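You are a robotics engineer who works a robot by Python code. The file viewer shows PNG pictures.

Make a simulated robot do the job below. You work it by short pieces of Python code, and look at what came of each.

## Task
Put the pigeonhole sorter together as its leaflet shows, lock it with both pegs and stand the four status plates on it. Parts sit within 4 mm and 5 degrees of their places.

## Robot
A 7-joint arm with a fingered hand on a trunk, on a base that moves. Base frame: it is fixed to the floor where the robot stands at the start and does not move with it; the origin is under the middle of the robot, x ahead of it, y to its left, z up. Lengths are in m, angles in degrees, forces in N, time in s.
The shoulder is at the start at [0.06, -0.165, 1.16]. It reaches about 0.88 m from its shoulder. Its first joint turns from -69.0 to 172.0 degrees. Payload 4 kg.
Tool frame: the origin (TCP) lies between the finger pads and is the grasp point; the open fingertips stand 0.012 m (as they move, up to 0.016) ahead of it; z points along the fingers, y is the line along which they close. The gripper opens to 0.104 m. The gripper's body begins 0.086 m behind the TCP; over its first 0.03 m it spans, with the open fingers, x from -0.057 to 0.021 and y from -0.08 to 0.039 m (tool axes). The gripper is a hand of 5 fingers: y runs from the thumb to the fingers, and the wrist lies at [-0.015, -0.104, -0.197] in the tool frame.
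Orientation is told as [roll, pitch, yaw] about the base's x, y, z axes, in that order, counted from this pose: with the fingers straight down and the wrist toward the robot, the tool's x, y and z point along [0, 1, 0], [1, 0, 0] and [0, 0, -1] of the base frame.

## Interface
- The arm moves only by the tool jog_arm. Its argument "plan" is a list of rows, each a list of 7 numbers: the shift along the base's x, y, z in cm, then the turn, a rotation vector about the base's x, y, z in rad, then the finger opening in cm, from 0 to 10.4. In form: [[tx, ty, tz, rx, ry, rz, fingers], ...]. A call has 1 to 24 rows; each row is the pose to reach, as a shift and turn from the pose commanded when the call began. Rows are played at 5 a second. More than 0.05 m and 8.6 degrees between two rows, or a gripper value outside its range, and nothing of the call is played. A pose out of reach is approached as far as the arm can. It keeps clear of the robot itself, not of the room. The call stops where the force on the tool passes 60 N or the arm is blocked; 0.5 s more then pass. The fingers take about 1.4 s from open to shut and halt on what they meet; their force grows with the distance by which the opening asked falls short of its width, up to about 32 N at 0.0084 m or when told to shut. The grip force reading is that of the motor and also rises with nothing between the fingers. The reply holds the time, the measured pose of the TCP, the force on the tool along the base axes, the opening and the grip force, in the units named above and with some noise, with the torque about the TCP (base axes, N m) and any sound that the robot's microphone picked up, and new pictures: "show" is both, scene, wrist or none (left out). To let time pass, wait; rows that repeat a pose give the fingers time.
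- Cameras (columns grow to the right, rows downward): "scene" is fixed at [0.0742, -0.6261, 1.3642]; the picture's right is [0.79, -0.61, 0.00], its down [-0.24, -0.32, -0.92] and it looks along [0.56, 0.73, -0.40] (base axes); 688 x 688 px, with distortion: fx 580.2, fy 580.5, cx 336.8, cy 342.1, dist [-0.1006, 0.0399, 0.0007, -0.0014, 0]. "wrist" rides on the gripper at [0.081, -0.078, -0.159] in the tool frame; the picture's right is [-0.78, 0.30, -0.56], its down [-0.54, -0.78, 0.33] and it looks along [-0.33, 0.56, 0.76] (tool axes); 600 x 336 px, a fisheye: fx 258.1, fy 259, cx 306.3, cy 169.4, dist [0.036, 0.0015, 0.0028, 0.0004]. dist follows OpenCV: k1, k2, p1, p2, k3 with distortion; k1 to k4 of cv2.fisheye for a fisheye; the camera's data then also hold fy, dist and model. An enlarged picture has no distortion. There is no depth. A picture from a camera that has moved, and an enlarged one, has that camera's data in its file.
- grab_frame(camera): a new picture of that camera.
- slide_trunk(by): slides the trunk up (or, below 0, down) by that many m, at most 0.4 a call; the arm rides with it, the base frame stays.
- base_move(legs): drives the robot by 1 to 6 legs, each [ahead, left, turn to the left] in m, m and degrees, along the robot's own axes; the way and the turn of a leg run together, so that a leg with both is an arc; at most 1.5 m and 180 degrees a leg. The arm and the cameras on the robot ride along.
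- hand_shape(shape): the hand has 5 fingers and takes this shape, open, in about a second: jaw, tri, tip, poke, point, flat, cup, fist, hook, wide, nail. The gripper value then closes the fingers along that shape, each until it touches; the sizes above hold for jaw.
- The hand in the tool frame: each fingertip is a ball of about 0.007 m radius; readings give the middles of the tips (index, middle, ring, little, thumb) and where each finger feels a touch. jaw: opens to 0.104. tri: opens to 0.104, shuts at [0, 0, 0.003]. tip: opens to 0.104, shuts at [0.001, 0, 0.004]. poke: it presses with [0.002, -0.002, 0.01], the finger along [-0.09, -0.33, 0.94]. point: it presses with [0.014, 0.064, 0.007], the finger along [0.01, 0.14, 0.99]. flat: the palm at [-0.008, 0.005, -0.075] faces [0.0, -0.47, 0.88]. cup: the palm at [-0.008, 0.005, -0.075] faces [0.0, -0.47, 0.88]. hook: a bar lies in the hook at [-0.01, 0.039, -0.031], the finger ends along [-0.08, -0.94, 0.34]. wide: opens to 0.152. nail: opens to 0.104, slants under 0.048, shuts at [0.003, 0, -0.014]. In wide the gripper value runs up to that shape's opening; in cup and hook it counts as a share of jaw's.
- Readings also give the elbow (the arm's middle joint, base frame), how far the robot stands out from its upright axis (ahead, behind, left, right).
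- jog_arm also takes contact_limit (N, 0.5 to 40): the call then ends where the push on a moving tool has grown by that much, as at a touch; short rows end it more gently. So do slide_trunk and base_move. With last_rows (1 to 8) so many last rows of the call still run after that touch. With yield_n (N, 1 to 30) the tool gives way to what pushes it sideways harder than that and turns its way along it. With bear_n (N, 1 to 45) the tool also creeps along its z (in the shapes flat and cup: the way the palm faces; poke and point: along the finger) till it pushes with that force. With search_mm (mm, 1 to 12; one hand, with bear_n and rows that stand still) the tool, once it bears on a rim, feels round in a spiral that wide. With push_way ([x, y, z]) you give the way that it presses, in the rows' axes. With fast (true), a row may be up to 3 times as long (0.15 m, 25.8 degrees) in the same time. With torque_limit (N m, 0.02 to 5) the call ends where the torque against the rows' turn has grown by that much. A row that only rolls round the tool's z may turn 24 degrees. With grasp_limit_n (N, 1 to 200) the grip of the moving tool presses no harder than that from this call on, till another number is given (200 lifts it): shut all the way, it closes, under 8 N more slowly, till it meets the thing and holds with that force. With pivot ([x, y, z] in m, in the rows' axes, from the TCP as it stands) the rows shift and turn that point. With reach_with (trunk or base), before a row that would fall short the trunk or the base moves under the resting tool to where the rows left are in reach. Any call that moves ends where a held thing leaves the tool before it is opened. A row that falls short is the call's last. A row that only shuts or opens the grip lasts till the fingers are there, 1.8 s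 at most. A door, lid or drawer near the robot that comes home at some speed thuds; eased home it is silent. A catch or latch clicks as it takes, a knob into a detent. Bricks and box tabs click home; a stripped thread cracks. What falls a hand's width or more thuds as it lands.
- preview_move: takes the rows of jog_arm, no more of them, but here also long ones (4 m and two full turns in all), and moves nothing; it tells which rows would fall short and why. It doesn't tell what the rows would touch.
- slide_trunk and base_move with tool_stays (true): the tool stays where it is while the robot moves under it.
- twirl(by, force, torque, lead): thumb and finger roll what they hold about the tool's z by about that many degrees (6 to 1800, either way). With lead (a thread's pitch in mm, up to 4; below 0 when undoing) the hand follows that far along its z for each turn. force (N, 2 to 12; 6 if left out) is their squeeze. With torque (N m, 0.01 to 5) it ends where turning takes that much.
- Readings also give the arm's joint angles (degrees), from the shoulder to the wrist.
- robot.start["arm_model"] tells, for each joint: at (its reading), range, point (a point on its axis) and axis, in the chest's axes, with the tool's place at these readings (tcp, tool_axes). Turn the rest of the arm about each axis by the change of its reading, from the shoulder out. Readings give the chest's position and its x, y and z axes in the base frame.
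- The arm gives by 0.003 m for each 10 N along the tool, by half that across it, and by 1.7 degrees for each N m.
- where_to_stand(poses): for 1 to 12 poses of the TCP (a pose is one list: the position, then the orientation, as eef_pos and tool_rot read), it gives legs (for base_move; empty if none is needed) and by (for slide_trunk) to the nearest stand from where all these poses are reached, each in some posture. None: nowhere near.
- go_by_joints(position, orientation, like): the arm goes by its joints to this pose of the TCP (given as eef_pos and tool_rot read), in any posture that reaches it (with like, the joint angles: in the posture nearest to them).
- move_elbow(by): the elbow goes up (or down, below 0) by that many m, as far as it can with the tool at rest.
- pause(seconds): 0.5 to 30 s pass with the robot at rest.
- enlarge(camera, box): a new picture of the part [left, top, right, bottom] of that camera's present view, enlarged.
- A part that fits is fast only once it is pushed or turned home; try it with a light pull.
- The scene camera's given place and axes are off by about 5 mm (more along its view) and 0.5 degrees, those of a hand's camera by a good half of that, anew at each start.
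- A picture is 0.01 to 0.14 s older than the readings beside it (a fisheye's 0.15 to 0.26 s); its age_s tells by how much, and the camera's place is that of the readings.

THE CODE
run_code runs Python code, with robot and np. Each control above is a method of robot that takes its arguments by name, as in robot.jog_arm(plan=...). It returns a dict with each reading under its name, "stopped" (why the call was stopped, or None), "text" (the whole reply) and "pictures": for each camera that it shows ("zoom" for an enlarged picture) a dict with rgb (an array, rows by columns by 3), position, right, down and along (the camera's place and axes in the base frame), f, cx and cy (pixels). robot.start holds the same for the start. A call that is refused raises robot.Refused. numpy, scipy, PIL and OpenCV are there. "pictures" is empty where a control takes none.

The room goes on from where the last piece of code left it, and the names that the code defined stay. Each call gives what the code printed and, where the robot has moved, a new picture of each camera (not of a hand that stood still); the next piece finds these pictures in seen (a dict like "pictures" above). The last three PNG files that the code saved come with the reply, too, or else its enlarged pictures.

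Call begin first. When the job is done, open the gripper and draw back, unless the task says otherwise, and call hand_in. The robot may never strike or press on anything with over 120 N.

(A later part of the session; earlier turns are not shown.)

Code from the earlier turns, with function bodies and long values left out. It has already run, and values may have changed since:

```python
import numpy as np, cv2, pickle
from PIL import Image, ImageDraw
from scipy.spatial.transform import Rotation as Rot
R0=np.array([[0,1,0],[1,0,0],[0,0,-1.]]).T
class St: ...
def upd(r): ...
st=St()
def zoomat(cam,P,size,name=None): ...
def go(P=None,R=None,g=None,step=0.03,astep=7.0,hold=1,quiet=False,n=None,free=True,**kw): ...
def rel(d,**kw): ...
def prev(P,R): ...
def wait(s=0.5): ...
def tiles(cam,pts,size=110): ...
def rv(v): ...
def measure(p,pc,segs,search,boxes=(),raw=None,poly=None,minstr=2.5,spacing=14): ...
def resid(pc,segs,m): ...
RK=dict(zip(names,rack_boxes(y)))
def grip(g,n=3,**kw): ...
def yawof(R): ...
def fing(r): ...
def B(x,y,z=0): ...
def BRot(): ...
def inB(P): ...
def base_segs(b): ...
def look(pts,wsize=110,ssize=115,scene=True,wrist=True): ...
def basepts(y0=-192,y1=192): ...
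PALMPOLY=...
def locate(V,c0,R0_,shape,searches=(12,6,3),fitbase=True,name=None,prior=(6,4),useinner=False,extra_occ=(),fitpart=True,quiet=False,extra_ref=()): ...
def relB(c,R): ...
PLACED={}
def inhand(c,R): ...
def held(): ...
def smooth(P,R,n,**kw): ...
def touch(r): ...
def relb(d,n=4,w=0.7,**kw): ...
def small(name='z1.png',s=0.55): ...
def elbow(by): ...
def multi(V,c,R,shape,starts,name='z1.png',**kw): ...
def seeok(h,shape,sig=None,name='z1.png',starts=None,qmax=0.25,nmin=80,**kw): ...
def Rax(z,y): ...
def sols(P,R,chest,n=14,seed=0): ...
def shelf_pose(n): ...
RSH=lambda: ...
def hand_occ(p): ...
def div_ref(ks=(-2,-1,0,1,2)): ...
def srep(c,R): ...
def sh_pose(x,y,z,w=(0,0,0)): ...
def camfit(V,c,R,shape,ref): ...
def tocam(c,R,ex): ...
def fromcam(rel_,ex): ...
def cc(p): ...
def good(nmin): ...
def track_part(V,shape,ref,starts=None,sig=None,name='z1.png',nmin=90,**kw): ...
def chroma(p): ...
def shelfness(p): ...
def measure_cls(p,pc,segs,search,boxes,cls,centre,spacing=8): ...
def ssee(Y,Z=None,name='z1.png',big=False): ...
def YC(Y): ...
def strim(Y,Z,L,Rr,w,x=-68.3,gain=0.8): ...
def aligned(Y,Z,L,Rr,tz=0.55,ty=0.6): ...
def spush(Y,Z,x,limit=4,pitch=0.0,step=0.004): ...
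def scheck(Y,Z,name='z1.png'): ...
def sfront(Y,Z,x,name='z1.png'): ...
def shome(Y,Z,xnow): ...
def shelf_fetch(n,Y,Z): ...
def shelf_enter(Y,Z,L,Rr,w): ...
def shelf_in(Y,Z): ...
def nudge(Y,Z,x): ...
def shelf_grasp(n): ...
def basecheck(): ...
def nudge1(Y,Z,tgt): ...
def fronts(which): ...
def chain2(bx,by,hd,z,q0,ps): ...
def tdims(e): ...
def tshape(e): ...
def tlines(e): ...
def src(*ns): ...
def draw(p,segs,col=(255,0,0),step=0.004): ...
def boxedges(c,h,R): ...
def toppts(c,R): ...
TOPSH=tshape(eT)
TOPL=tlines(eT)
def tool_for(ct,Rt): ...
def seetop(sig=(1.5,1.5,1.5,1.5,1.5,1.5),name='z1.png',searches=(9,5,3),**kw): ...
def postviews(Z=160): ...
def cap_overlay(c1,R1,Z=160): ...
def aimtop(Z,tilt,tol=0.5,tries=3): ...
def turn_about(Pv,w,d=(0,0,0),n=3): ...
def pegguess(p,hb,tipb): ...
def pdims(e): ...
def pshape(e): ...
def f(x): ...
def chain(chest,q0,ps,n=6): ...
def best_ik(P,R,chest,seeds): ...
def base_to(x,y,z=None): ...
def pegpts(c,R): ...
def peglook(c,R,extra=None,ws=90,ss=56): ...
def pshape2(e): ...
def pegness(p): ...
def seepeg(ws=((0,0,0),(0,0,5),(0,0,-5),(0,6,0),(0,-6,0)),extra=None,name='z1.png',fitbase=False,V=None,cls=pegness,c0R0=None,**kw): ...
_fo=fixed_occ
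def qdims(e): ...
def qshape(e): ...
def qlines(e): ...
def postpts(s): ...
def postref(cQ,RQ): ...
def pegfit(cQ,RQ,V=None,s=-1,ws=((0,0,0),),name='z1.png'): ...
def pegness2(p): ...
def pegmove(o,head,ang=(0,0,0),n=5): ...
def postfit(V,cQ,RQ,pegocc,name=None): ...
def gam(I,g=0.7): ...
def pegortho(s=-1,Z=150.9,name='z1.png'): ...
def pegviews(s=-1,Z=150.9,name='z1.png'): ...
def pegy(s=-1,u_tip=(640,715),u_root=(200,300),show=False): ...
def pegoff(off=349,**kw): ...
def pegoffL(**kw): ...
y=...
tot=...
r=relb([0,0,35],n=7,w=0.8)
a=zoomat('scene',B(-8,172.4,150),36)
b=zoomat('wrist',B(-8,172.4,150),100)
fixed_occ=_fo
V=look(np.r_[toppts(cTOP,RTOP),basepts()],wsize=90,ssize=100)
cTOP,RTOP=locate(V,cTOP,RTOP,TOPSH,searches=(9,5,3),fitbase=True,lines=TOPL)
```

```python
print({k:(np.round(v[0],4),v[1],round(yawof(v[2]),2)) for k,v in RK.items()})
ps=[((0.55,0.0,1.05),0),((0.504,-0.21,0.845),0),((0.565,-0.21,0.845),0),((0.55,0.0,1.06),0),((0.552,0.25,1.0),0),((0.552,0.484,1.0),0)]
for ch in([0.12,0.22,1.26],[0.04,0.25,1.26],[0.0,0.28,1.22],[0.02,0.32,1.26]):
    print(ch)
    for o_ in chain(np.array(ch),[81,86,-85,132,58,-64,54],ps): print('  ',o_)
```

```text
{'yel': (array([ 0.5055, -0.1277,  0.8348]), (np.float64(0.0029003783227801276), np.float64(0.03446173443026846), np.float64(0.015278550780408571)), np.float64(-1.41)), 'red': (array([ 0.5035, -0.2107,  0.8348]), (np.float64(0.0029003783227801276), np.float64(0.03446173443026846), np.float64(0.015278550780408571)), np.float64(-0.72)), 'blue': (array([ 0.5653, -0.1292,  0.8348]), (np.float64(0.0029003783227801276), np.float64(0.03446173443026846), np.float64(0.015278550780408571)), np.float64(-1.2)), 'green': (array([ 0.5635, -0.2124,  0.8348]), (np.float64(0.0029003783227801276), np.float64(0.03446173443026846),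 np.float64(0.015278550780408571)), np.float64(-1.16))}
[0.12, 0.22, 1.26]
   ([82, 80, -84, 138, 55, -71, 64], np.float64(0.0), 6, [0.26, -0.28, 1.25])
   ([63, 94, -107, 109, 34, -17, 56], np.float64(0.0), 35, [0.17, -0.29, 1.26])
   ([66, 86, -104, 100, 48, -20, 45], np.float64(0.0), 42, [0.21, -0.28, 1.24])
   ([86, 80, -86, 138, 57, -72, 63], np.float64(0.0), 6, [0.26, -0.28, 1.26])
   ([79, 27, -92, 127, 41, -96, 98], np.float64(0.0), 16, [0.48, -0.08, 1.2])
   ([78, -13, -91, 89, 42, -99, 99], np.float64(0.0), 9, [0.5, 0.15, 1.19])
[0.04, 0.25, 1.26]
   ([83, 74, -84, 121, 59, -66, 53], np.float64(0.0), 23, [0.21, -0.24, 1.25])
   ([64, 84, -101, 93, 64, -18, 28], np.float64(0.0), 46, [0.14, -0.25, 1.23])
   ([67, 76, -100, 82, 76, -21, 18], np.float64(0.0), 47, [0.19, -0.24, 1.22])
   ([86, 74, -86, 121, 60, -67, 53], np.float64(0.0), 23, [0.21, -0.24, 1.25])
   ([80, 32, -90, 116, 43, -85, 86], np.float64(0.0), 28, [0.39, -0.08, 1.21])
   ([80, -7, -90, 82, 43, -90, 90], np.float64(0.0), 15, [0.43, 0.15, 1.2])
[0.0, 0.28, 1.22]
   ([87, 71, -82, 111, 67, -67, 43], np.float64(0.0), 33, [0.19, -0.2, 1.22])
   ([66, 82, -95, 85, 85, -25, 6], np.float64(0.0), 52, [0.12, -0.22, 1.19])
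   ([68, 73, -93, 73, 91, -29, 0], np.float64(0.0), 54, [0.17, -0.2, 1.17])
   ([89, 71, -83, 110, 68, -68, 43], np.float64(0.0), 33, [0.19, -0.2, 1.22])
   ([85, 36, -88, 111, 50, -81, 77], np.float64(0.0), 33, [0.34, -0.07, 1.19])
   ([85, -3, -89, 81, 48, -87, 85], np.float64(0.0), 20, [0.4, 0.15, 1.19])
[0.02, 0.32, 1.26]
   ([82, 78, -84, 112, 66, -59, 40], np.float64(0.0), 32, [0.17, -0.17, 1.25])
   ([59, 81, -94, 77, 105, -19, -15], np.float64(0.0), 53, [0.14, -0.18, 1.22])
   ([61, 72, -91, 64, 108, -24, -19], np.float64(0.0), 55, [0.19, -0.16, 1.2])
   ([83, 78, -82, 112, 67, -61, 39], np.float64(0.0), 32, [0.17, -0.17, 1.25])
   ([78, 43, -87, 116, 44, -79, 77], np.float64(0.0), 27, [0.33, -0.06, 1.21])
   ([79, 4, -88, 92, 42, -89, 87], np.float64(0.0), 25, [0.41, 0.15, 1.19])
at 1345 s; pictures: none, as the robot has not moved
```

```python
r=go([0.52,0.54,1.10],[0,0,-70],quiet=True,hold=0)
r=go([0.52,0.60,1.11],[0,0,0],quiet=True)
r=base_to(0.03,0.31,1.30)
r=upd(robot.hand_shape(shape='tri')); r=grip(0.020,n=7); fing(r)
PLACED['top']=((-3.85,-0.3,136.0),(78.8,191.9,6.0)); PLACED['rail']=((-3.85,-0.3,148.0),(9.8,156.8,6.0))
cg,hg,Rg_=RK['green']; Ry=rv([0,0,yawof(Rg_)])
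print(prev([cg[0],cg[1],0.89],Ry@R0))
r=go([cg[0],cg[1],0.97],Ry@R0,quiet=True,hold=0); r=go([cg[0],cg[1],0.885],Ry@R0,step=0.02,hold=3); print(r['elbow'])
a=zoomat('scene',cg,70); b=zoomat('wrist',cg,150)
Image.fromarray(np.hstack([gam(cv2.resize(a['rgb'],(650,650))),gam(cv2.resize(b['rgb'],(650,650)))])).save('z1.png')
```

```text
chest [0.0256 0.3179 1.3021] P [ 0.4855 -0.0109  1.1099] [ 0.  -0.1  0.3] None
  w 0.0193 gf 0.0 tips [[0.0089, 0.0169, 0.0037], [-0.0088, 0.0172, 0.0046], [-0.0251, -0.0071, -0.0554], [-0.036, -0.0089, -0.0623], [0.0, -0.0179, 0.003]] [] meanF [-0.04, -0.05, 0.02] M [0.01, -0.02, -0.03]
every row is in reach
t 1362.9 P [0.5638, -0.2127, 0.8852] rpy [0.0, -0.1, -1.3] F [0.1, 0.5, 0.1] M [0.0, -0.02, -0.02] w 0.0193 gf 0.0 q [56.2, 73.2, -84.9, 66.4, 102.1, -24.3, -14.5]   
[0.1799, -0.1603, 1.2402]
at 1363 s; pictures: scene, wrist, z1.png
```

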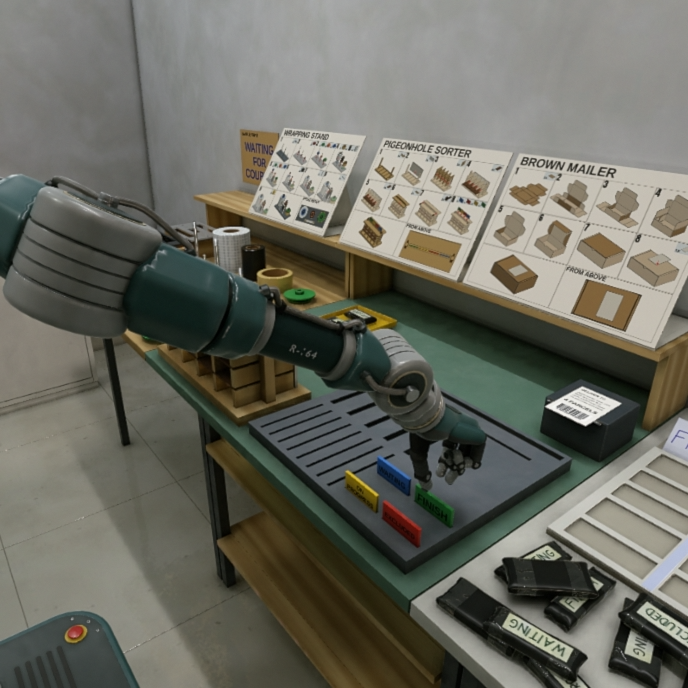

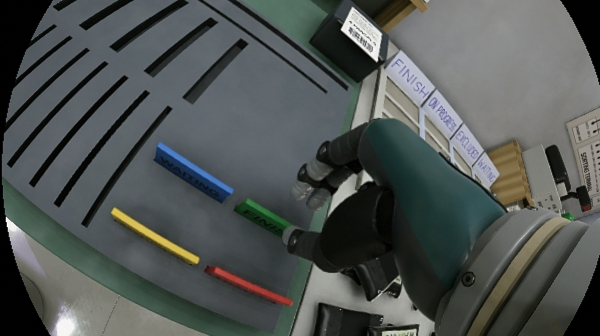

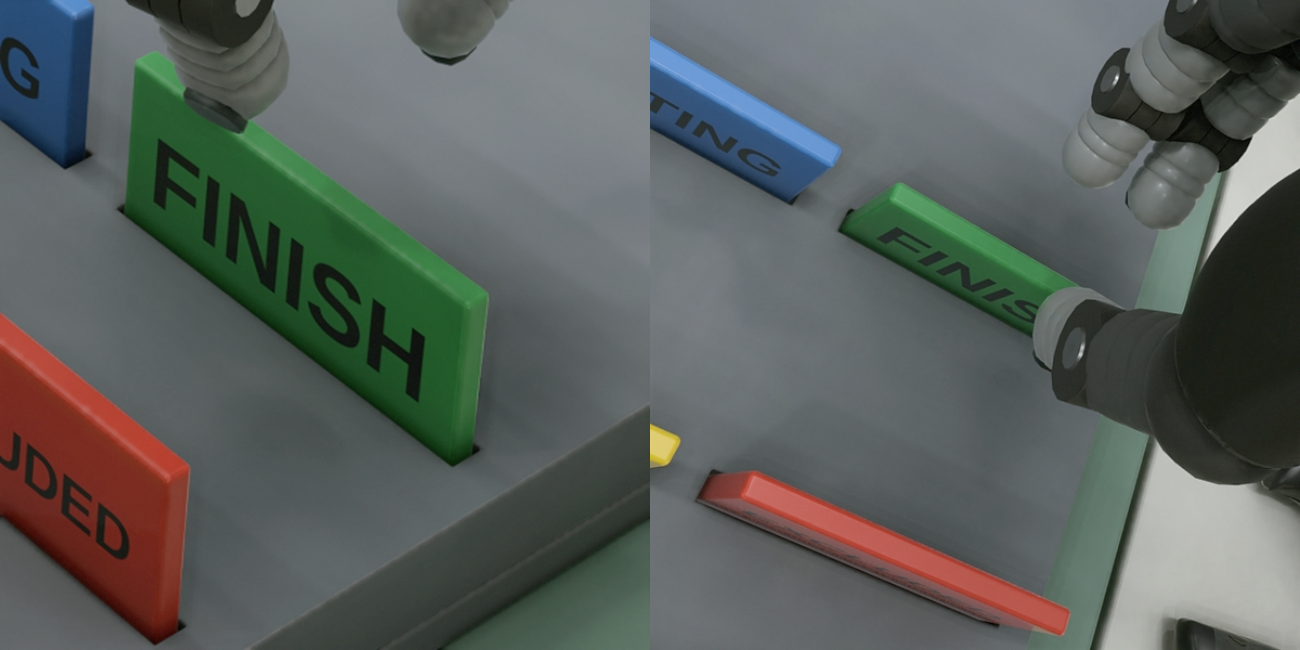

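```python
HUES={'green':(62,16),'yel':(25,5),'red':(2,7),'blue':(108,12)}
def mkcls(n):
    def f(p):
        k='_c'+n
        if k not in p:
            I=cv2.GaussianBlur(p['rgb'],(0,0),0.8); H=cv2.cvtColor(I.astype(np.float32)/255,cv2.COLOR_RGB2HSV); h,s=H[...,0]/2,H[...,1]
            h0,w=HUES[n]; dh=np.abs((h-h0+90)%180-90); s0=0.72 if n=='yel' else 0.42
            p[k]=(np.clip((w-dh)/2+0.5,0,1)*np.clip((s-s0)/0.1+0.5,0,1)).astype(np.float32)
        return p[k]
    return f
def plpts(c,R): return np.array([[0,y,z] for y in(-0.036,0,0.036) for z in(-0.02,0.02)])@R.T+c
def plshape(e): return [((0,0,0),(0.0025+e[0]/1000,0.035+e[1]/1000,0.020))]
locate.r=0.0009
def fitrack(n,npar=2,name='z1.png',e=(0,0)):
    c_,h_,R_=RK.pop(n); c0=np.array([c_[0],c_[1],0.8501-0.020])
    try:
        V=[tiles('wrist',plpts(c0,R_),110),tiles('scene',plpts(c0,R_),76)]
        c1,R1=locate(V,c0,R_,plshape if npar else plshape(e),searches=(20,10,5,3),fitbase=False,npar=npar,cls=mkcls(n),prior=(3,[0.2,3,1]),name=name)
    finally: RK[n]=(c_,h_,R_)
    print(n,locate.q,c1,np.degrees(Rot.from_matrix(R1).as_euler('xyz')).round(2),locate.x[-2:] if npar else ''); fitrack.V=V
    return c1,R1
c1,R1=fitrack('green')
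for n in('blue','red'): fitrack(n,name=None)
```

```text
fit [('wrist', 41, 0.04, 0, 0), ('scene', 75, 0.1, 0, 0)] sd [1.05 0.82 1.29 0.18 0.46 0.2 ] cams [-0.42  0.2  -0.12  0.02  0.04 -0.01  0.2   0.1  -0.06  0.01 -0.01  0.   -0.15 -0.11]
green (0.06, 116, 112) [ 0.5647 -0.2111  0.8332] [ 0.   -0.25 -1.04] [-0.1535 -0.1071]
  fit [('wrist', 76, 0.08, 0, 0), ('scene', 82, 0.06, 0, 0)] sd [0.93 0.9  1.04 0.16 0.41 0.16] cams [-0.42  0.47  0.68  0.06 -0.02 -0.06  0.02 -0.21 -0.05 -0.01  0.    0.   -0.09  0.02]
blue (0.07, 158, 153) [ 0.5655 -0.1281  0.8344] [-0.03  0.15 -1.24] [-0.0858  0.0233]
  fit [('wrist', 62, 0.29, 0, 0), ('scene', 89, 0.08, 0, 0)] sd [0.85 0.82 1.04 0.16 0.36 0.13] cams [-0.42  0.27  0.35  0.01  0.03 -0.03  0.07 -0.06 -0.06 -0.   -0.    0.   -0.08 -0.07]
red (0.13, 151, 136) [ 0.504 -0.21   0.834] [-0.05 -0.24 -1.25] [-0.0768 -0.0692]
at 1363 s; pictures: z1.png
```

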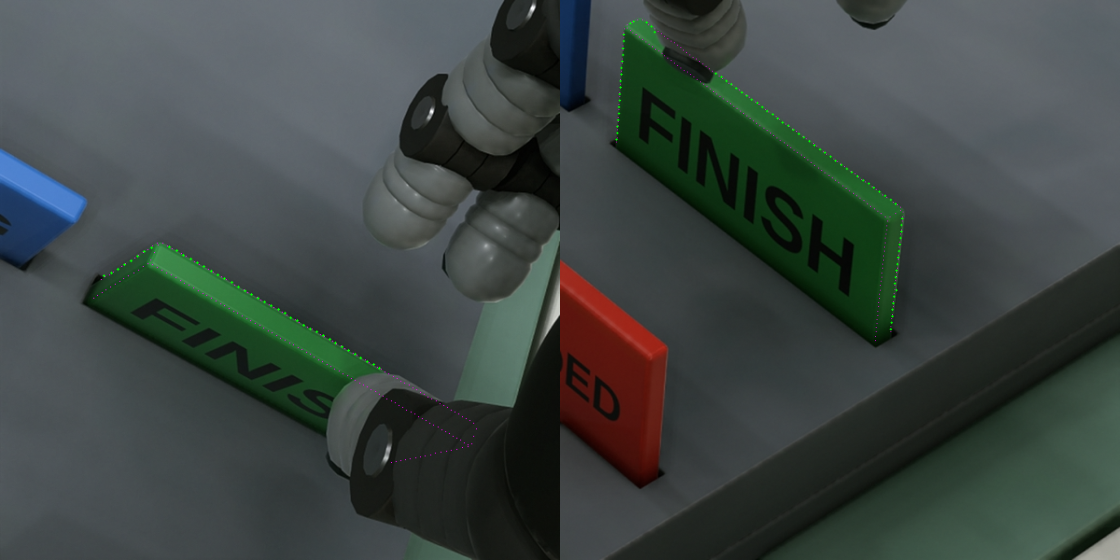

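```python
def plgrab(n,c1,R1):
    Ry=rv([0,0,yawof(R1)]); top=c1+R1@[0,0,0.020]; Pg=np.array([top[0],top[1],0.8485]); Rg=Ry@R0
    r=go(Pg+[0,0,0.022],Rg,step=0.01,quiet=True,hold=2,g=0.020)
    r=go(Pg,Rg,step=0.005,contact_limit=3,hold=2,quiet=True); r=wait(0.5); assert not r['stopped'] and not touch(r),touch(r)
    grip(0.010,n=2); r=grip(0.0,n=4,grasp_limit_n=10); r=wait(0.6); fing(r); print(touch(r))
    inhand(np.array([top[0],top[1],0.834]),Ry)
    r=rel([0,0,0.006],step=0.0015,quiet=True,free=False); r=wait(0.5); print('  F',r['mean force']); assert r['mean force'][2]>-2.5
    RK.pop(n)
    r=rel([0,0,0.024],step=0.004,quiet=True,free=False); r=wait(0.7); fing(r); print(touch(r))
plgrab('green',c1,R1)
def plshape3(e): return [((0,0,-e[2]/2000),(0.0025+e[0]/1000,0.035+e[1]/1000,0.020+e[2]/2000))]
c0,R0_=held(); V=[tiles('wrist',plpts(c0,R0_),120),tiles('scene',plpts(c0,R0_),84)]
c1,R1=locate(V,c0,R0_,plshape3,searches=(30,15,6,3),fitbase=False,npar=3,cls=mkcls('green'),prior=(3,3),name='z1.png')
print(locate.q,locate.x[-3:],(st.CR.T@(c1-st.C)*1000).round(1),np.degrees(Rot.from_matrix(R0@st.CR.T@R1).as_rotvec()).round(2))
```

```text
w 0.0016 gf 10.3 tips [[0.0083, 0.0073, 0.004], [-0.0085, 0.0069, 0.0039], [-0.0255, -0.0059, -0.0655], [-0.0372, -0.0066, -0.0705], [0.0002, -0.0082, 0.0034]] [] meanF [0.12, 0.26, 0.18] M [0.0, 0.02, -0.05]
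['touch: [[0.0083, 0.003, 0.004], [-0.0089, 0.0018, 0.003], -, -, [0.0006, -0.003, 0.0034]]']
  F [-0.4, 0.24, 0.2]
  w 0.0006 gf 9.8 tips [[0.0091, 0.0074, 0.0047], [-0.0085, 0.0069, 0.0039], [-0.0244, -0.0036, -0.0658], [-0.0369, -0.0058, -0.0709], [0.0002, -0.0082, 0.0034]] [] meanF [-0.35, 0.02, 0.13] M [-0.01, 0.01, -0.01]
['touch: [[0.0076, 0.0015, 0.0038], [-0.0083, 0.0021, 0.0024], -, -, [0.0, -0.002, 0.003]]']
  fit [('wrist', 86, 0.15, 0, 0), ('scene', 122, 0.23, 0, 0)] sd [1.03 0.8  1.28 0.21 0.32 0.22] cams [-0.12  0.15 -0.21  0.05  0.03 -0.09  0.14 -0.01  0.06  0.   -0.    0.01  0.15 -0.26  4.66]
(0.18, 208, 186) [ 0.1536 -0.2577  4.658 ] [ 0.  -0.2 14.4] [-1.97  3.34  1.24]
at 1374 s; pictures: scene, wrist, z1.png
```

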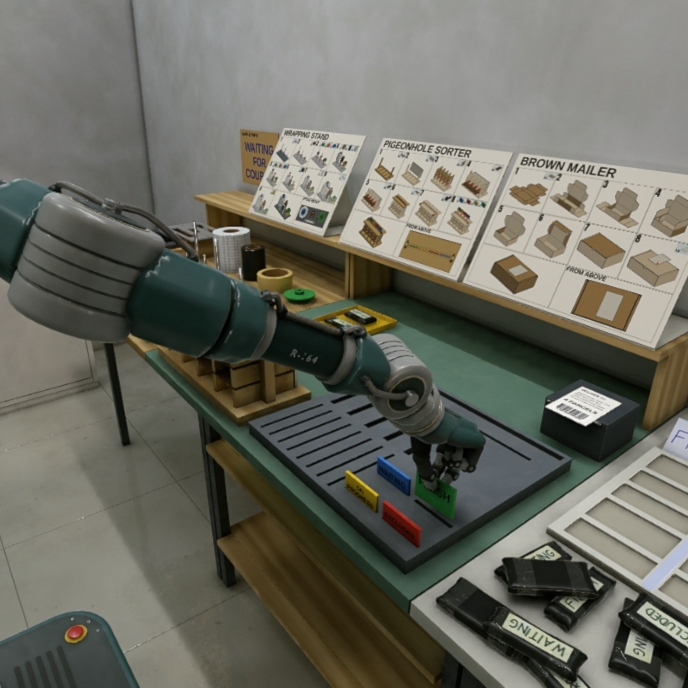

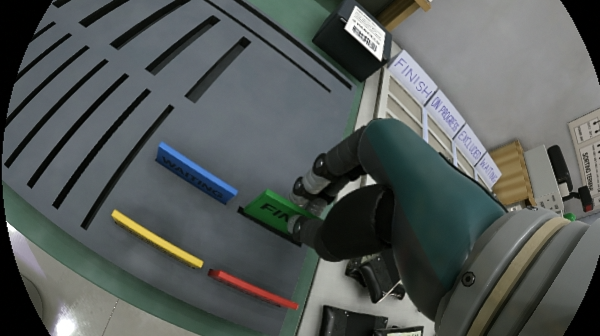

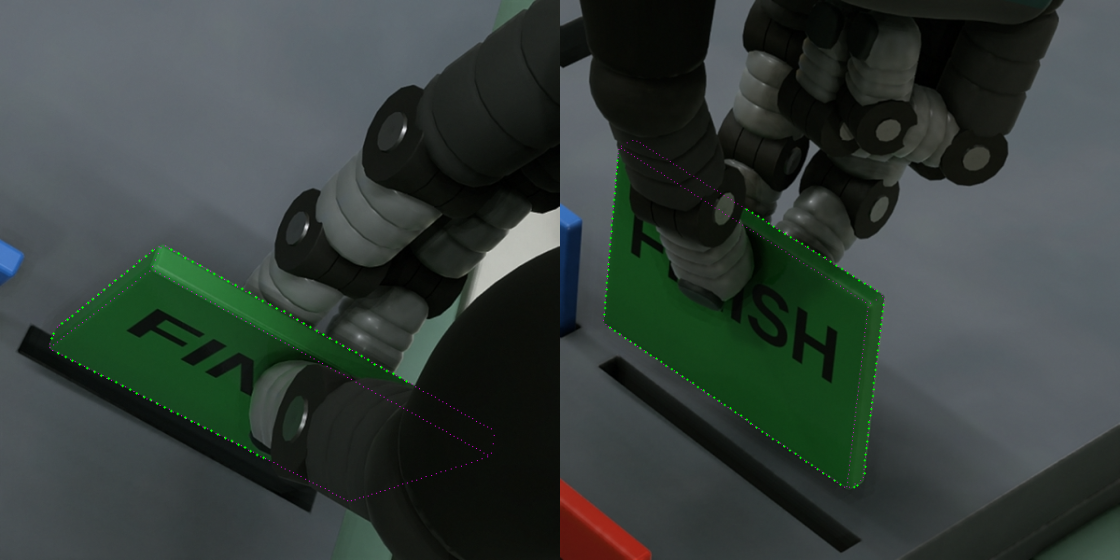

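```python
HP=np.array([0.0025,0.0349,0.0223]); PLSH=[((0,0,0),tuple(HP))]
inhand(c1+R1@[0,0,-0.0023],R1)
SX,SY,SZ=-3.85,-0.7,154.0
def slotsegs(Ys):
    out=[]
    for Y in Ys:
        k=[B(SX+a*2.9,SY+Y+b*35.4,SZ+0.02) for a,b in((-1,-1),(-1,1),(1,1),(1,-1))]
        out+=[(k[i],k[(i+1)%4]) for i in range(4)]
    for a in(-1,1): out.append((B(SX+a*9.85,-150,SZ-0.05),B(SX+a*9.85,150,SZ-0.05)))
    return np.array(out)
_bs=base_segs
def plpts(c,R): return np.array([[0,y,z] for y in(-0.037,0,0.037) for z in(-0.023,0.023)])@R.T+c
def seepl(n,Y,name='z1.png',free=None,ws=((0,0,0),),quiet=True):
    global base_segs
    c0,R0_=held(); pts=np.r_[plpts(c0,R0_),[B(SX+a,Y+b,SZ) for a in(-10,10) for b in(-45,48)]]
    V=[tiles('wrist',pts,150),tiles('scene',pts,84)]; seepl.V=V
    SS=slotsegs(free if free is not None else [y for y in(117,39,-39,-117) if y<=Y]); base_segs=lambda b:SS
    try:
        best=None
        for d in[(0,0),(1.2,0),(-1.2,0),(0,1.2),(0,-1.2)]:
            x0=np.zeros(12); x0[:2]=d
            c1,R1=locate(V,c0,R0_,PLSH,searches=(24,10,5),fitbase=True,cls=mkcls(n),prior=(3,4),x0=x0,quiet=True)
            sc=refscore(V,locate.cams,SS,[(c1,HP+0.0015,R1)])
            if best is None or sc[0]>best[0][0]: best=(sc,c1,R1,locate.x[6:].copy())
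            if sc[0]>0.8*sc[1] and sc[1]>20: break
        c1,R1=locate(V,best[1],best[2],PLSH,searches=(4,3),fitbase=True,cls=mkcls(n),prior=(3,4),x0=best[3],quiet=quiet,name=name)
        sc=refscore(V,locate.cams,SS,[(c1,HP+0.0015,R1)])
    finally: base_segs=_bs
    o0=np.array([SX,SY+Y,SZ]); L=inB(c1+R1@[0,HP[1],-HP[2]])-o0-[0,HP[1]*1000,0]; Rr=inB(c1+R1@[0,-HP[1],-HP[2]])-o0+[0,HP[1]*1000,0]
    print('  q',locate.q,'ref',sc,'cams',locate.x[6:9].round(1),locate.x[12:15].round(1),'| L',L.round(2),'R',Rr.round(2),'ang',relB(c1,R1)[1])
    inhand(c1,R1); return c1,R1,L,Rr
def refscore(V,cams,SS,bx):
    v=V[0]; ex=cams[0]; rs=[]
    occ=[(a,np.array(h)-0.0003,r) for a,h,r in fixed_occ()+hand_occ(v['raw'])]+bx
    for p in v['tiles']:
        pc={**p,**ex}; m=measure(p,pc,SS,5,occ,v['raw'],PALMPOLY,spacing=16); rs.append(resid(pc,SS,m))
    a=abs(np.concatenate(rs)); return int((a<0.8).sum()),len(a)
def plcarry(Y):
    r=go([st.C[0],st.C[1],0.95],quiet=True,hold=0,step=0.02)
    r=go([0.552,0.06,1.085],quiet=True,hold=0)
    Pn,Rn=tool_for(B(SX,SY+Y,SZ+22.3+45),BRot()); r=go([Pn[0],Pn[1],1.085],Rn,quiet=True,hold=0)
    Pn,Rn=tool_for(B(SX,SY+Y,SZ+22.3+10),BRot()); r=go(Pn,Rn,step=0.012,hold=2); r=wait(0.6); print(touch(r),r['elbow'])
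plcarry(117)
c1,R1,L,Rr=seepl('green',117,quiet=False)
```

```text
t 1384.4 P [0.5496, 0.4844, 1.0268] rpy [2.0, -3.3, -2.0] F [0.3, 0.8, 0.3] M [0.0, 0.0, 0.01] w 0.0007 gf 9.9 q [73.5, 5.0, -87.6, 95.4, 33.2, -91.2, 90.7]   
['touch: [[0.0087, 0.0012, 0.0038], [-0.0087, 0.0022, 0.0029], -, -, [0.0003, -0.0034, 0.0024]]'] [0.4106, 0.1497, 1.2106]
  fit [('wrist', 43, 0.15, 18, 0.11), ('scene', 57, 0.19, 100, 0.13)] sd [0.17 0.24 0.18 0.27 0.25 0.14] cams [ 0.03  0.79  0.05  0.08 -0.03 -0.01 -0.13 -0.03  0.05 -0.01  0.   -0.01]
  q (0.17, 100, 87) ref (18, 18) cams [0.  0.8 0. ] [-0.1 -0.   0. ] | L [-0.47  1.05 12.15] R [-0.77  1.06 10.51] ang [ 1.34 -0.05 -0.25]
at 1385 s; pictures: scene, wrist, z1.png
```

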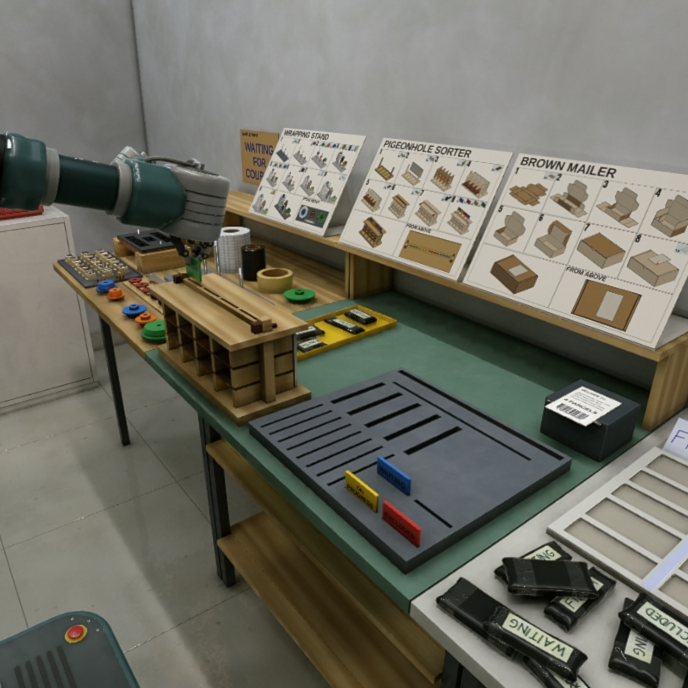

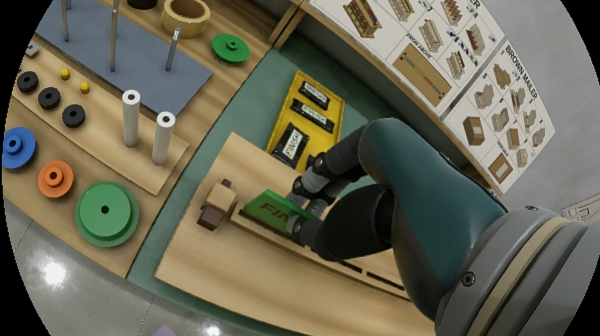

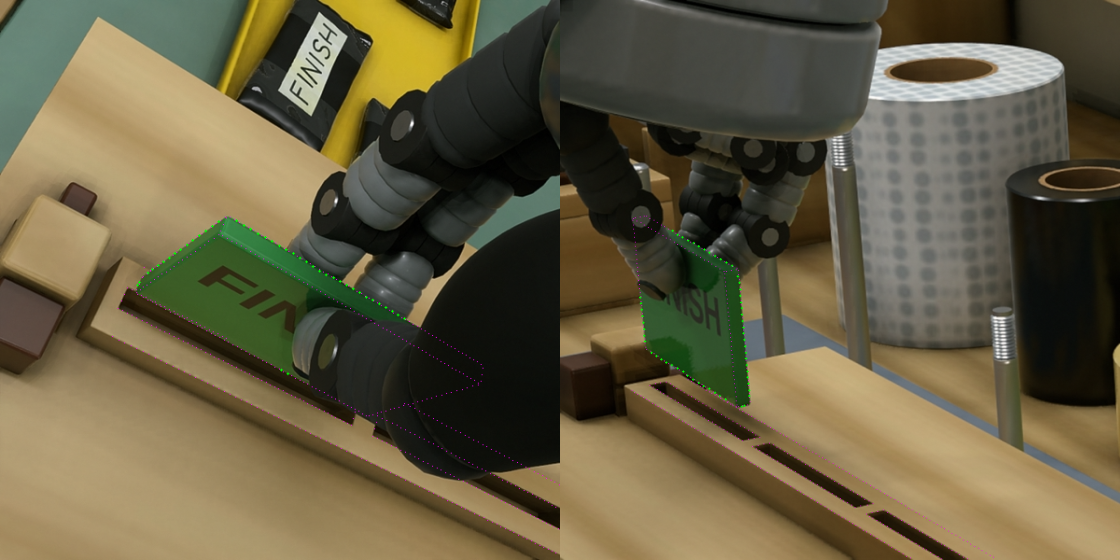

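```python
def plmove(Y,Lt,tilt,n=4,w=0.6,yaw=0):
    Rt=BRot()@rv([tilt,0,yaw]); ct=B(SX+Lt[0],SY+Y+HP[1]*1000+Lt[1],SZ+Lt[2])-Rt@[0,HP[1],-HP[2]]
    Pn,Rn=tool_for(ct,Rt); smooth(Pn,Rn,n,free=False); r=wait(w); return r
def plaim(n,Y,tries=4):
    for i in range(tries):
        plmove(Y,(0,-1.5,1.5),-5,n=6 if i==0 else 3); c1,R1,L,Rr=seepl(n,Y)
        if abs(L[0])<0.35 and abs(Rr[0]-L[0])<1.3 and -2.8<L[1]<-0.5: return True
    return False
ok=plaim('green',117); print(ok)
if ok:
    r=relb([0,0,-4.5],n=6,w=0.6); print(r['mean force']); c1,R1,L,Rr=seepl('green',117)
```

```text
q (0.16, 79, 66) ref (13, 14) cams [0.1 0.1 0.2] [-0.1 -0.   0. ] | L [-0.89 -3.23  1.79] R [ 0.74 -2.96  7.71] ang [-4.87 -0.    1.34]
  q (0.2, 79, 64) ref (15, 15) cams [0.1 0.6 0.1] [-0.1 -0.   0. ] | L [-0.   -1.28  2.35] R [-0.18 -1.04  8.19] ang [-4.8  -0.01 -0.15]
True
[-0.04, -0.32, -0.6]
  q (0.13, 84, 73) ref (6, 6) cams [ 0.4 -0.6  0.4] [-0.1 -0.   0. ] | L [ 0.36 -0.11 -2.03] R [0.26 0.11 3.59] ang [-4.62 -0.21 -0.07]
at 1390 s; pictures: scene, wrist, z1.png
```

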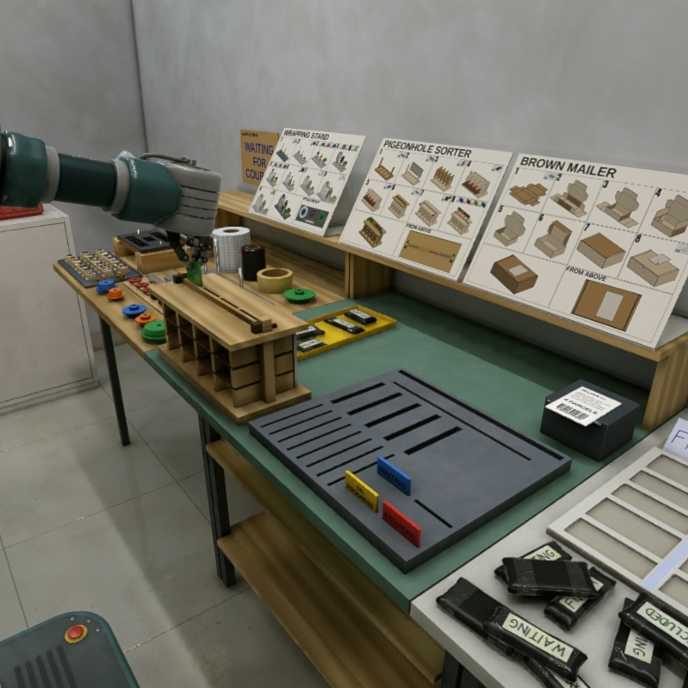

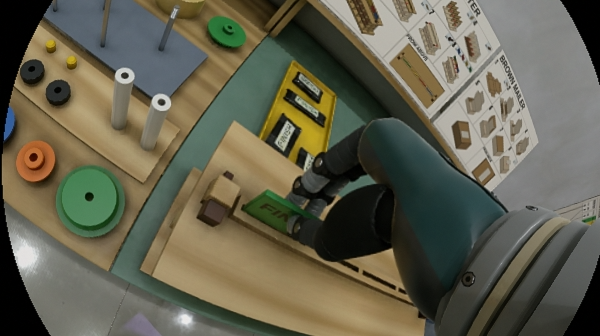

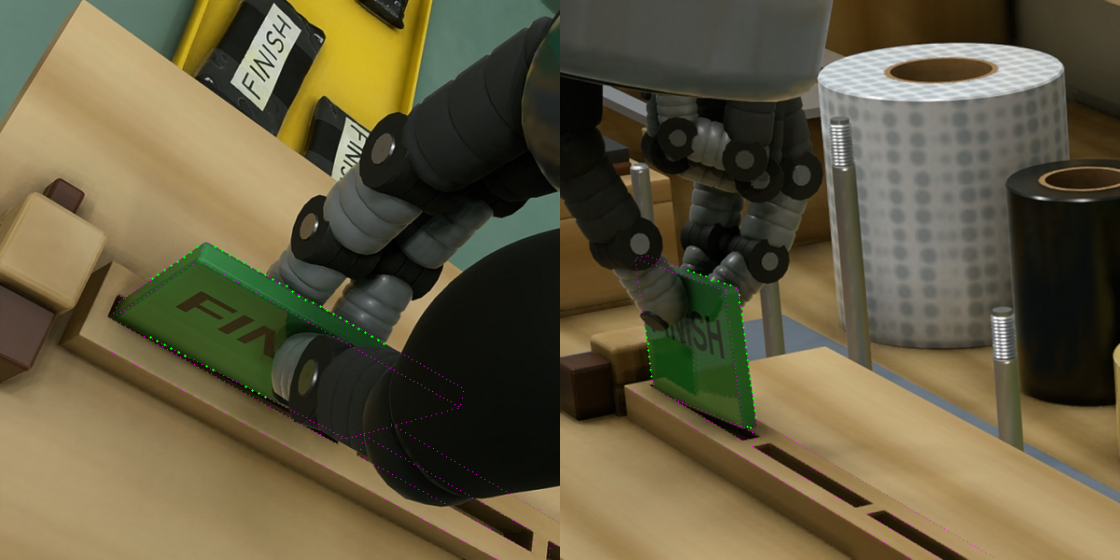

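```python
r=plmove(117,(0.1,1.1,-3.2),-4.6,n=3); print(r['mean force'])
r=plmove(117,(0.1,0.9,-3.4),-1.2,n=5); print(r['mean force'],r['moment'])
c1,R1,L,Rr=seepl('green',117)
```

```text
[0.26, 0.15, -0.15]
[-0.4, 0.63, -0.01] [0.02, -0.01, 0.02]
  q (0.1, 70, 62) ref (6, 6) cams [-0.1 -0.2  0.1] [-0.2 -0.   0. ] | L [ 0.57  0.4  -5.  ] R [-0.13  0.46 -2.12] ang [-2.36  0.92 -0.6 ]
at 1394 s; pictures: scene, wrist, z1.png
```

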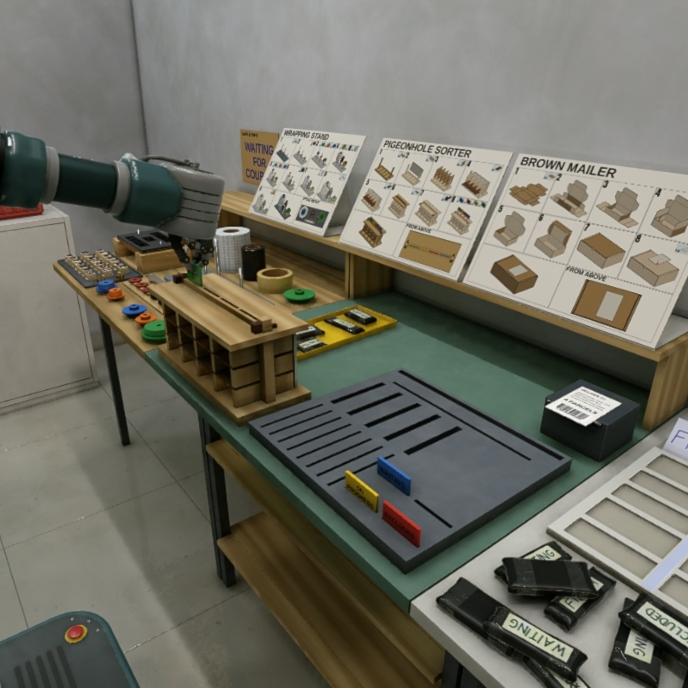

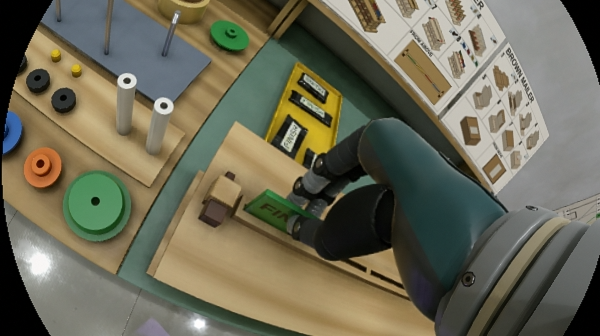

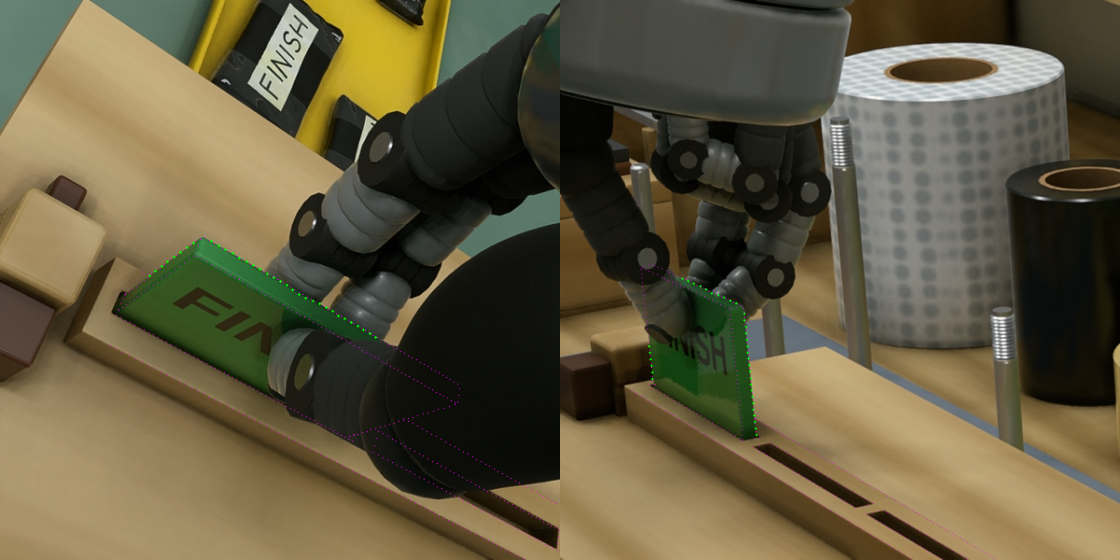

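```python
r=plmove(117,(0.1,0.2,-6.0),0,n=4); print(r['mean force'])
def plseat(steps=(2,2,1,1,1,0.8,0.8,0.8)):
    for d in steps:
        r=relb([0,0,-d],n=3,w=0.5); print('   ',round(inB(held()[0])[2]-SZ-22.3,1),r['mean force'])
        if r['mean force'][2]>1.3: return True
    return False
print(plseat())
c1,R1,L,Rr=seepl('green',117)
```

```text
[0.53, 0.8, 0.0]
    -8.0 [0.06, 1.56, 0.34]
    -10.0 [-0.31, 0.78, -0.01]
    -11.0 [0.68, 1.35, 0.05]
    -12.0 [0.26, 2.39, 1.75]
True
  q (0.1, 63, 60) ref (5, 5) cams [-0.1 -0.   0. ] [-0.2 -0.   0. ] | L [  0.35   0.89 -11.13] R [  0.44   0.89 -11.78] ang [ 0.53 -2.12  0.06]
at 1401 s; pictures: scene, wrist, z1.png
```

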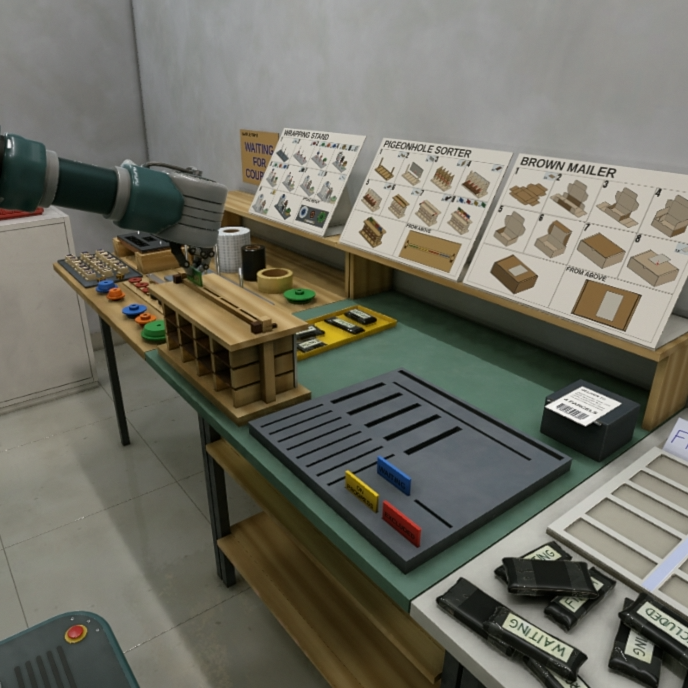

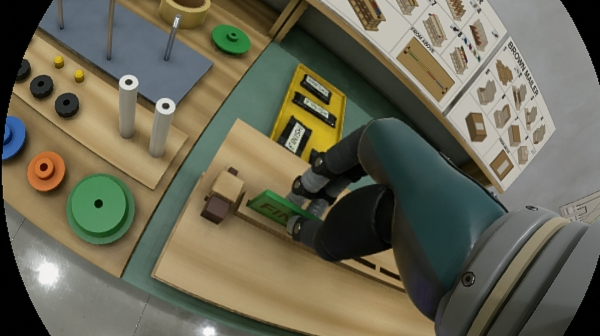

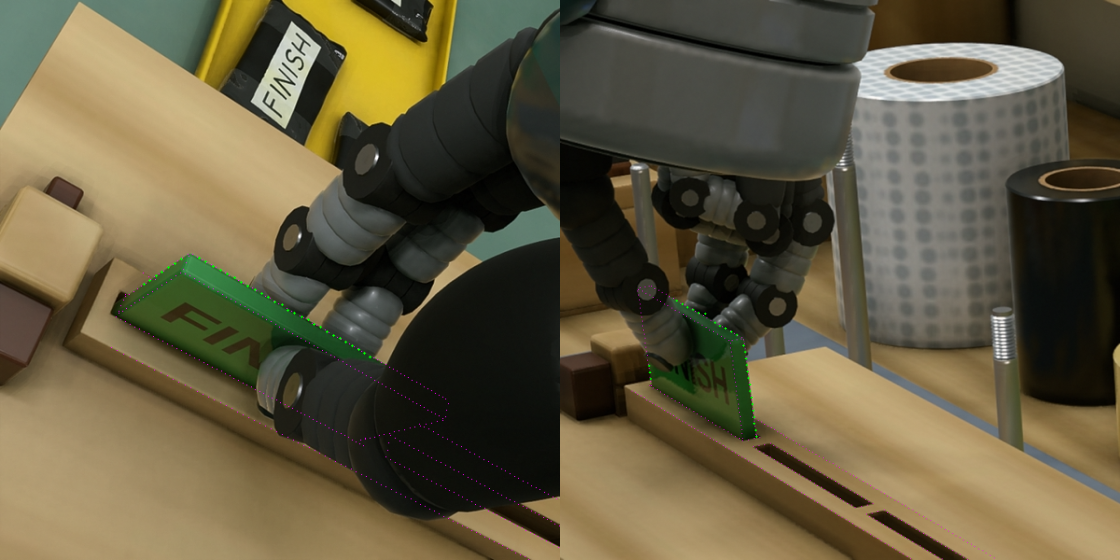

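```python
def plrelease(n,Y,name='z1.png'):
    f=np.array(st.r['mean force']) if 'mean force' in st.r else np.zeros(3)
    relb([float(np.clip(f[0]*0.35,-0.8,0.8)),float(np.clip(f[1]*0.35,-1,1)),0.2],n=2,w=0)
    grip(0.010,n=2); r=grip(0.020,n=3); print(touch(r))
    hcs=held()
    r=relb([0,0,32],n=8,w=0.7)
    inhand(B(SX,SY+Y,SZ-11.7+22.3),BRot())
    c1,R1,L,Rr=seepl(n,Y,name=name); PLACED[n]=(tuple(inB(c1)),tuple(HP*1000)); return c1,R1
c1,R1=plrelease('green',117)
```

```text
[]
  q (0.18, 73, 71) ref (8, 8) cams [-0.2 -0.7  0.3] [-0.1 -0.   0. ] | L [ -0.32  -0.56 -11.31] R [ -0.25  -0.56 -11.47] ang [0.13 0.08 0.06]
at 1407 s; pictures: scene, wrist, z1.png
```

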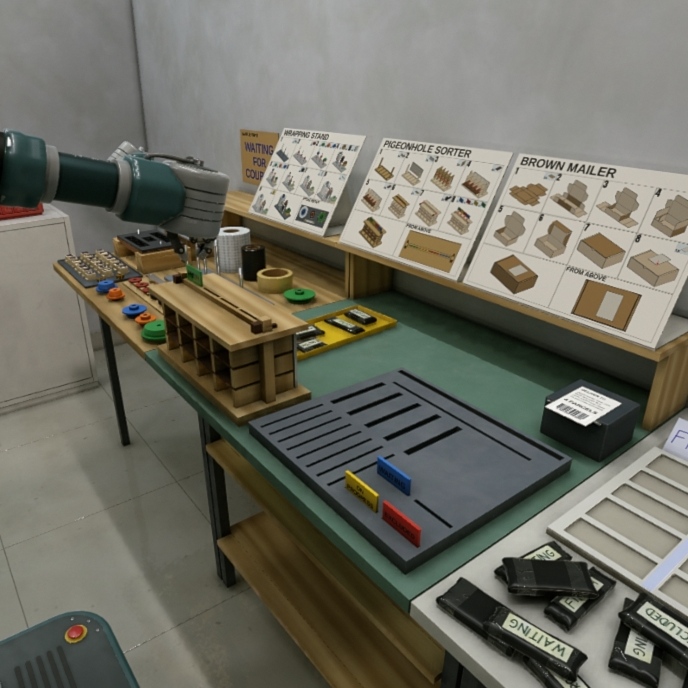

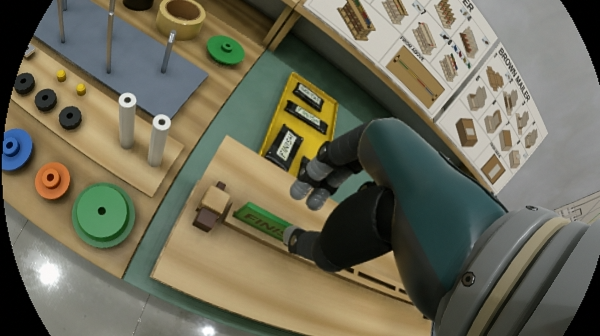

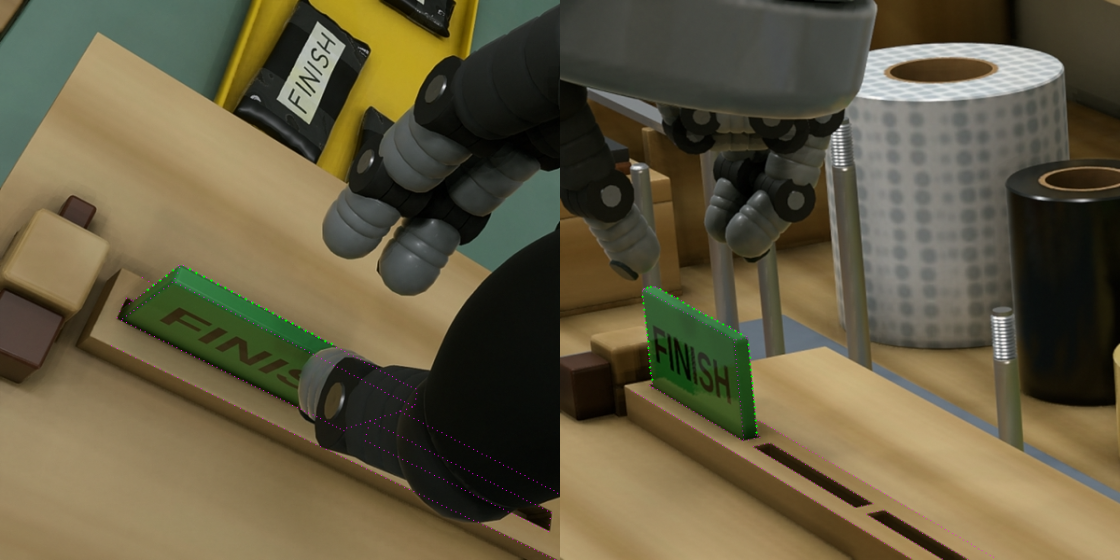

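```python
def plfetch(n):
    c_,h_,R_=RK[n]; Ry=rv([0,0,yawof(R_)])
    r=go([st.C[0],st.C[1],max(st.C[2],1.075)],BRot()@R0,quiet=True,hold=0,g=0.020)
    r=go([0.55,0.06,1.075],quiet=True,hold=0)
    r=go([c_[0],c_[1],0.95],Ry@R0,quiet=True,hold=0); r=go([c_[0],c_[1],0.885],Ry@R0,step=0.02,hold=3,quiet=True); wait(0.5)
    RK[n]=(c_,h_,R_); c0=np.array([c_[0]+0.0005,c_[1]+0.001,0.834]); keep=RK.pop(n)
    try:
        V=[tiles('wrist',plpts(c0,R_),110),tiles('scene',plpts(c0,R_),80)]
        c1,R1=locate(V,c0,R_,plshape((0,-0.1)),searches=(20,10,5,3),fitbase=False,cls=mkcls(n),prior=(3,[0.2,3,1]),name='z2.png',quiet=True)
    finally: RK[n]=keep
    print(n,locate.q,c1,np.degrees(Rot.from_matrix(R1).as_euler('xyz')).round(2)); small('z2.png',0.7)
    assert locate.q[0]<0.3 and locate.q[1]>80 and np.linalg.norm(c1-c0)<0.003
    plgrab(n,c1,R1)
    c0,R0_=held(); c0=c0+R0_@[0,0,-0.0023]; V=[tiles('wrist',plpts(c0,R0_),120),tiles('scene',plpts(c0,R0_),84)]
    c1,R1=locate(V,c0,R0_,PLSH,searches=(30,15,6,3),fitbase=False,cls=mkcls(n),prior=(3,3),name='z1.png',quiet=True); small('z1.png',0.7)
    print(locate.q,(st.CR.T@(c1-st.C)*1000).round(1),np.degrees(Rot.from_matrix(R0@st.CR.T@R1).as_rotvec()).round(2)); inhand(c1,R1)
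plfetch('yel')
```

```text
yel (0.05, 107, 100) [ 0.5054 -0.1276  0.8344] [-0.03 -0.02 -1.24]
  w 0.0029 gf 10.3 tips [[0.0091, 0.0071, 0.0036], [-0.0097, 0.0085, 0.0044], [-0.0248, -0.0049, -0.0653], [-0.0369, -0.0062, -0.0695], [0.0002, -0.0077, 0.0021]] [] meanF [0.47, -0.17, -0.04] M [0.02, 0.02, 0.02]
['touch: [[0.0091, 0.0039, 0.004], [-0.009, 0.0029, 0.0028], -, -, [-0.0004, -0.0022, 0.0033]]']
  F [-0.1, 0.43, -0.25]
  w 0.004 gf 10.0 tips [[0.0079, 0.0082, 0.0031], [-0.0097, 0.0085, 0.0044], [-0.0249, -0.0041, -0.0657], [-0.0372, -0.0048, -0.0713], [0.0002, -0.0073, 0.0016]] [] meanF [0.23, 0.4, 0.04] M [0.0, 0.02, -0.01]
['touch: [[0.0082, 0.0041, 0.0031], [-0.0093, 0.0026, 0.0038], -, -, [0.0, -0.0022, 0.0025]]']
(0.26, 193, 170) [-1.1 -0.5 14.6] [ 1.12  4.42 -0.45]
at 1427 s; pictures: scene, wrist, z2.png, z1.png
```

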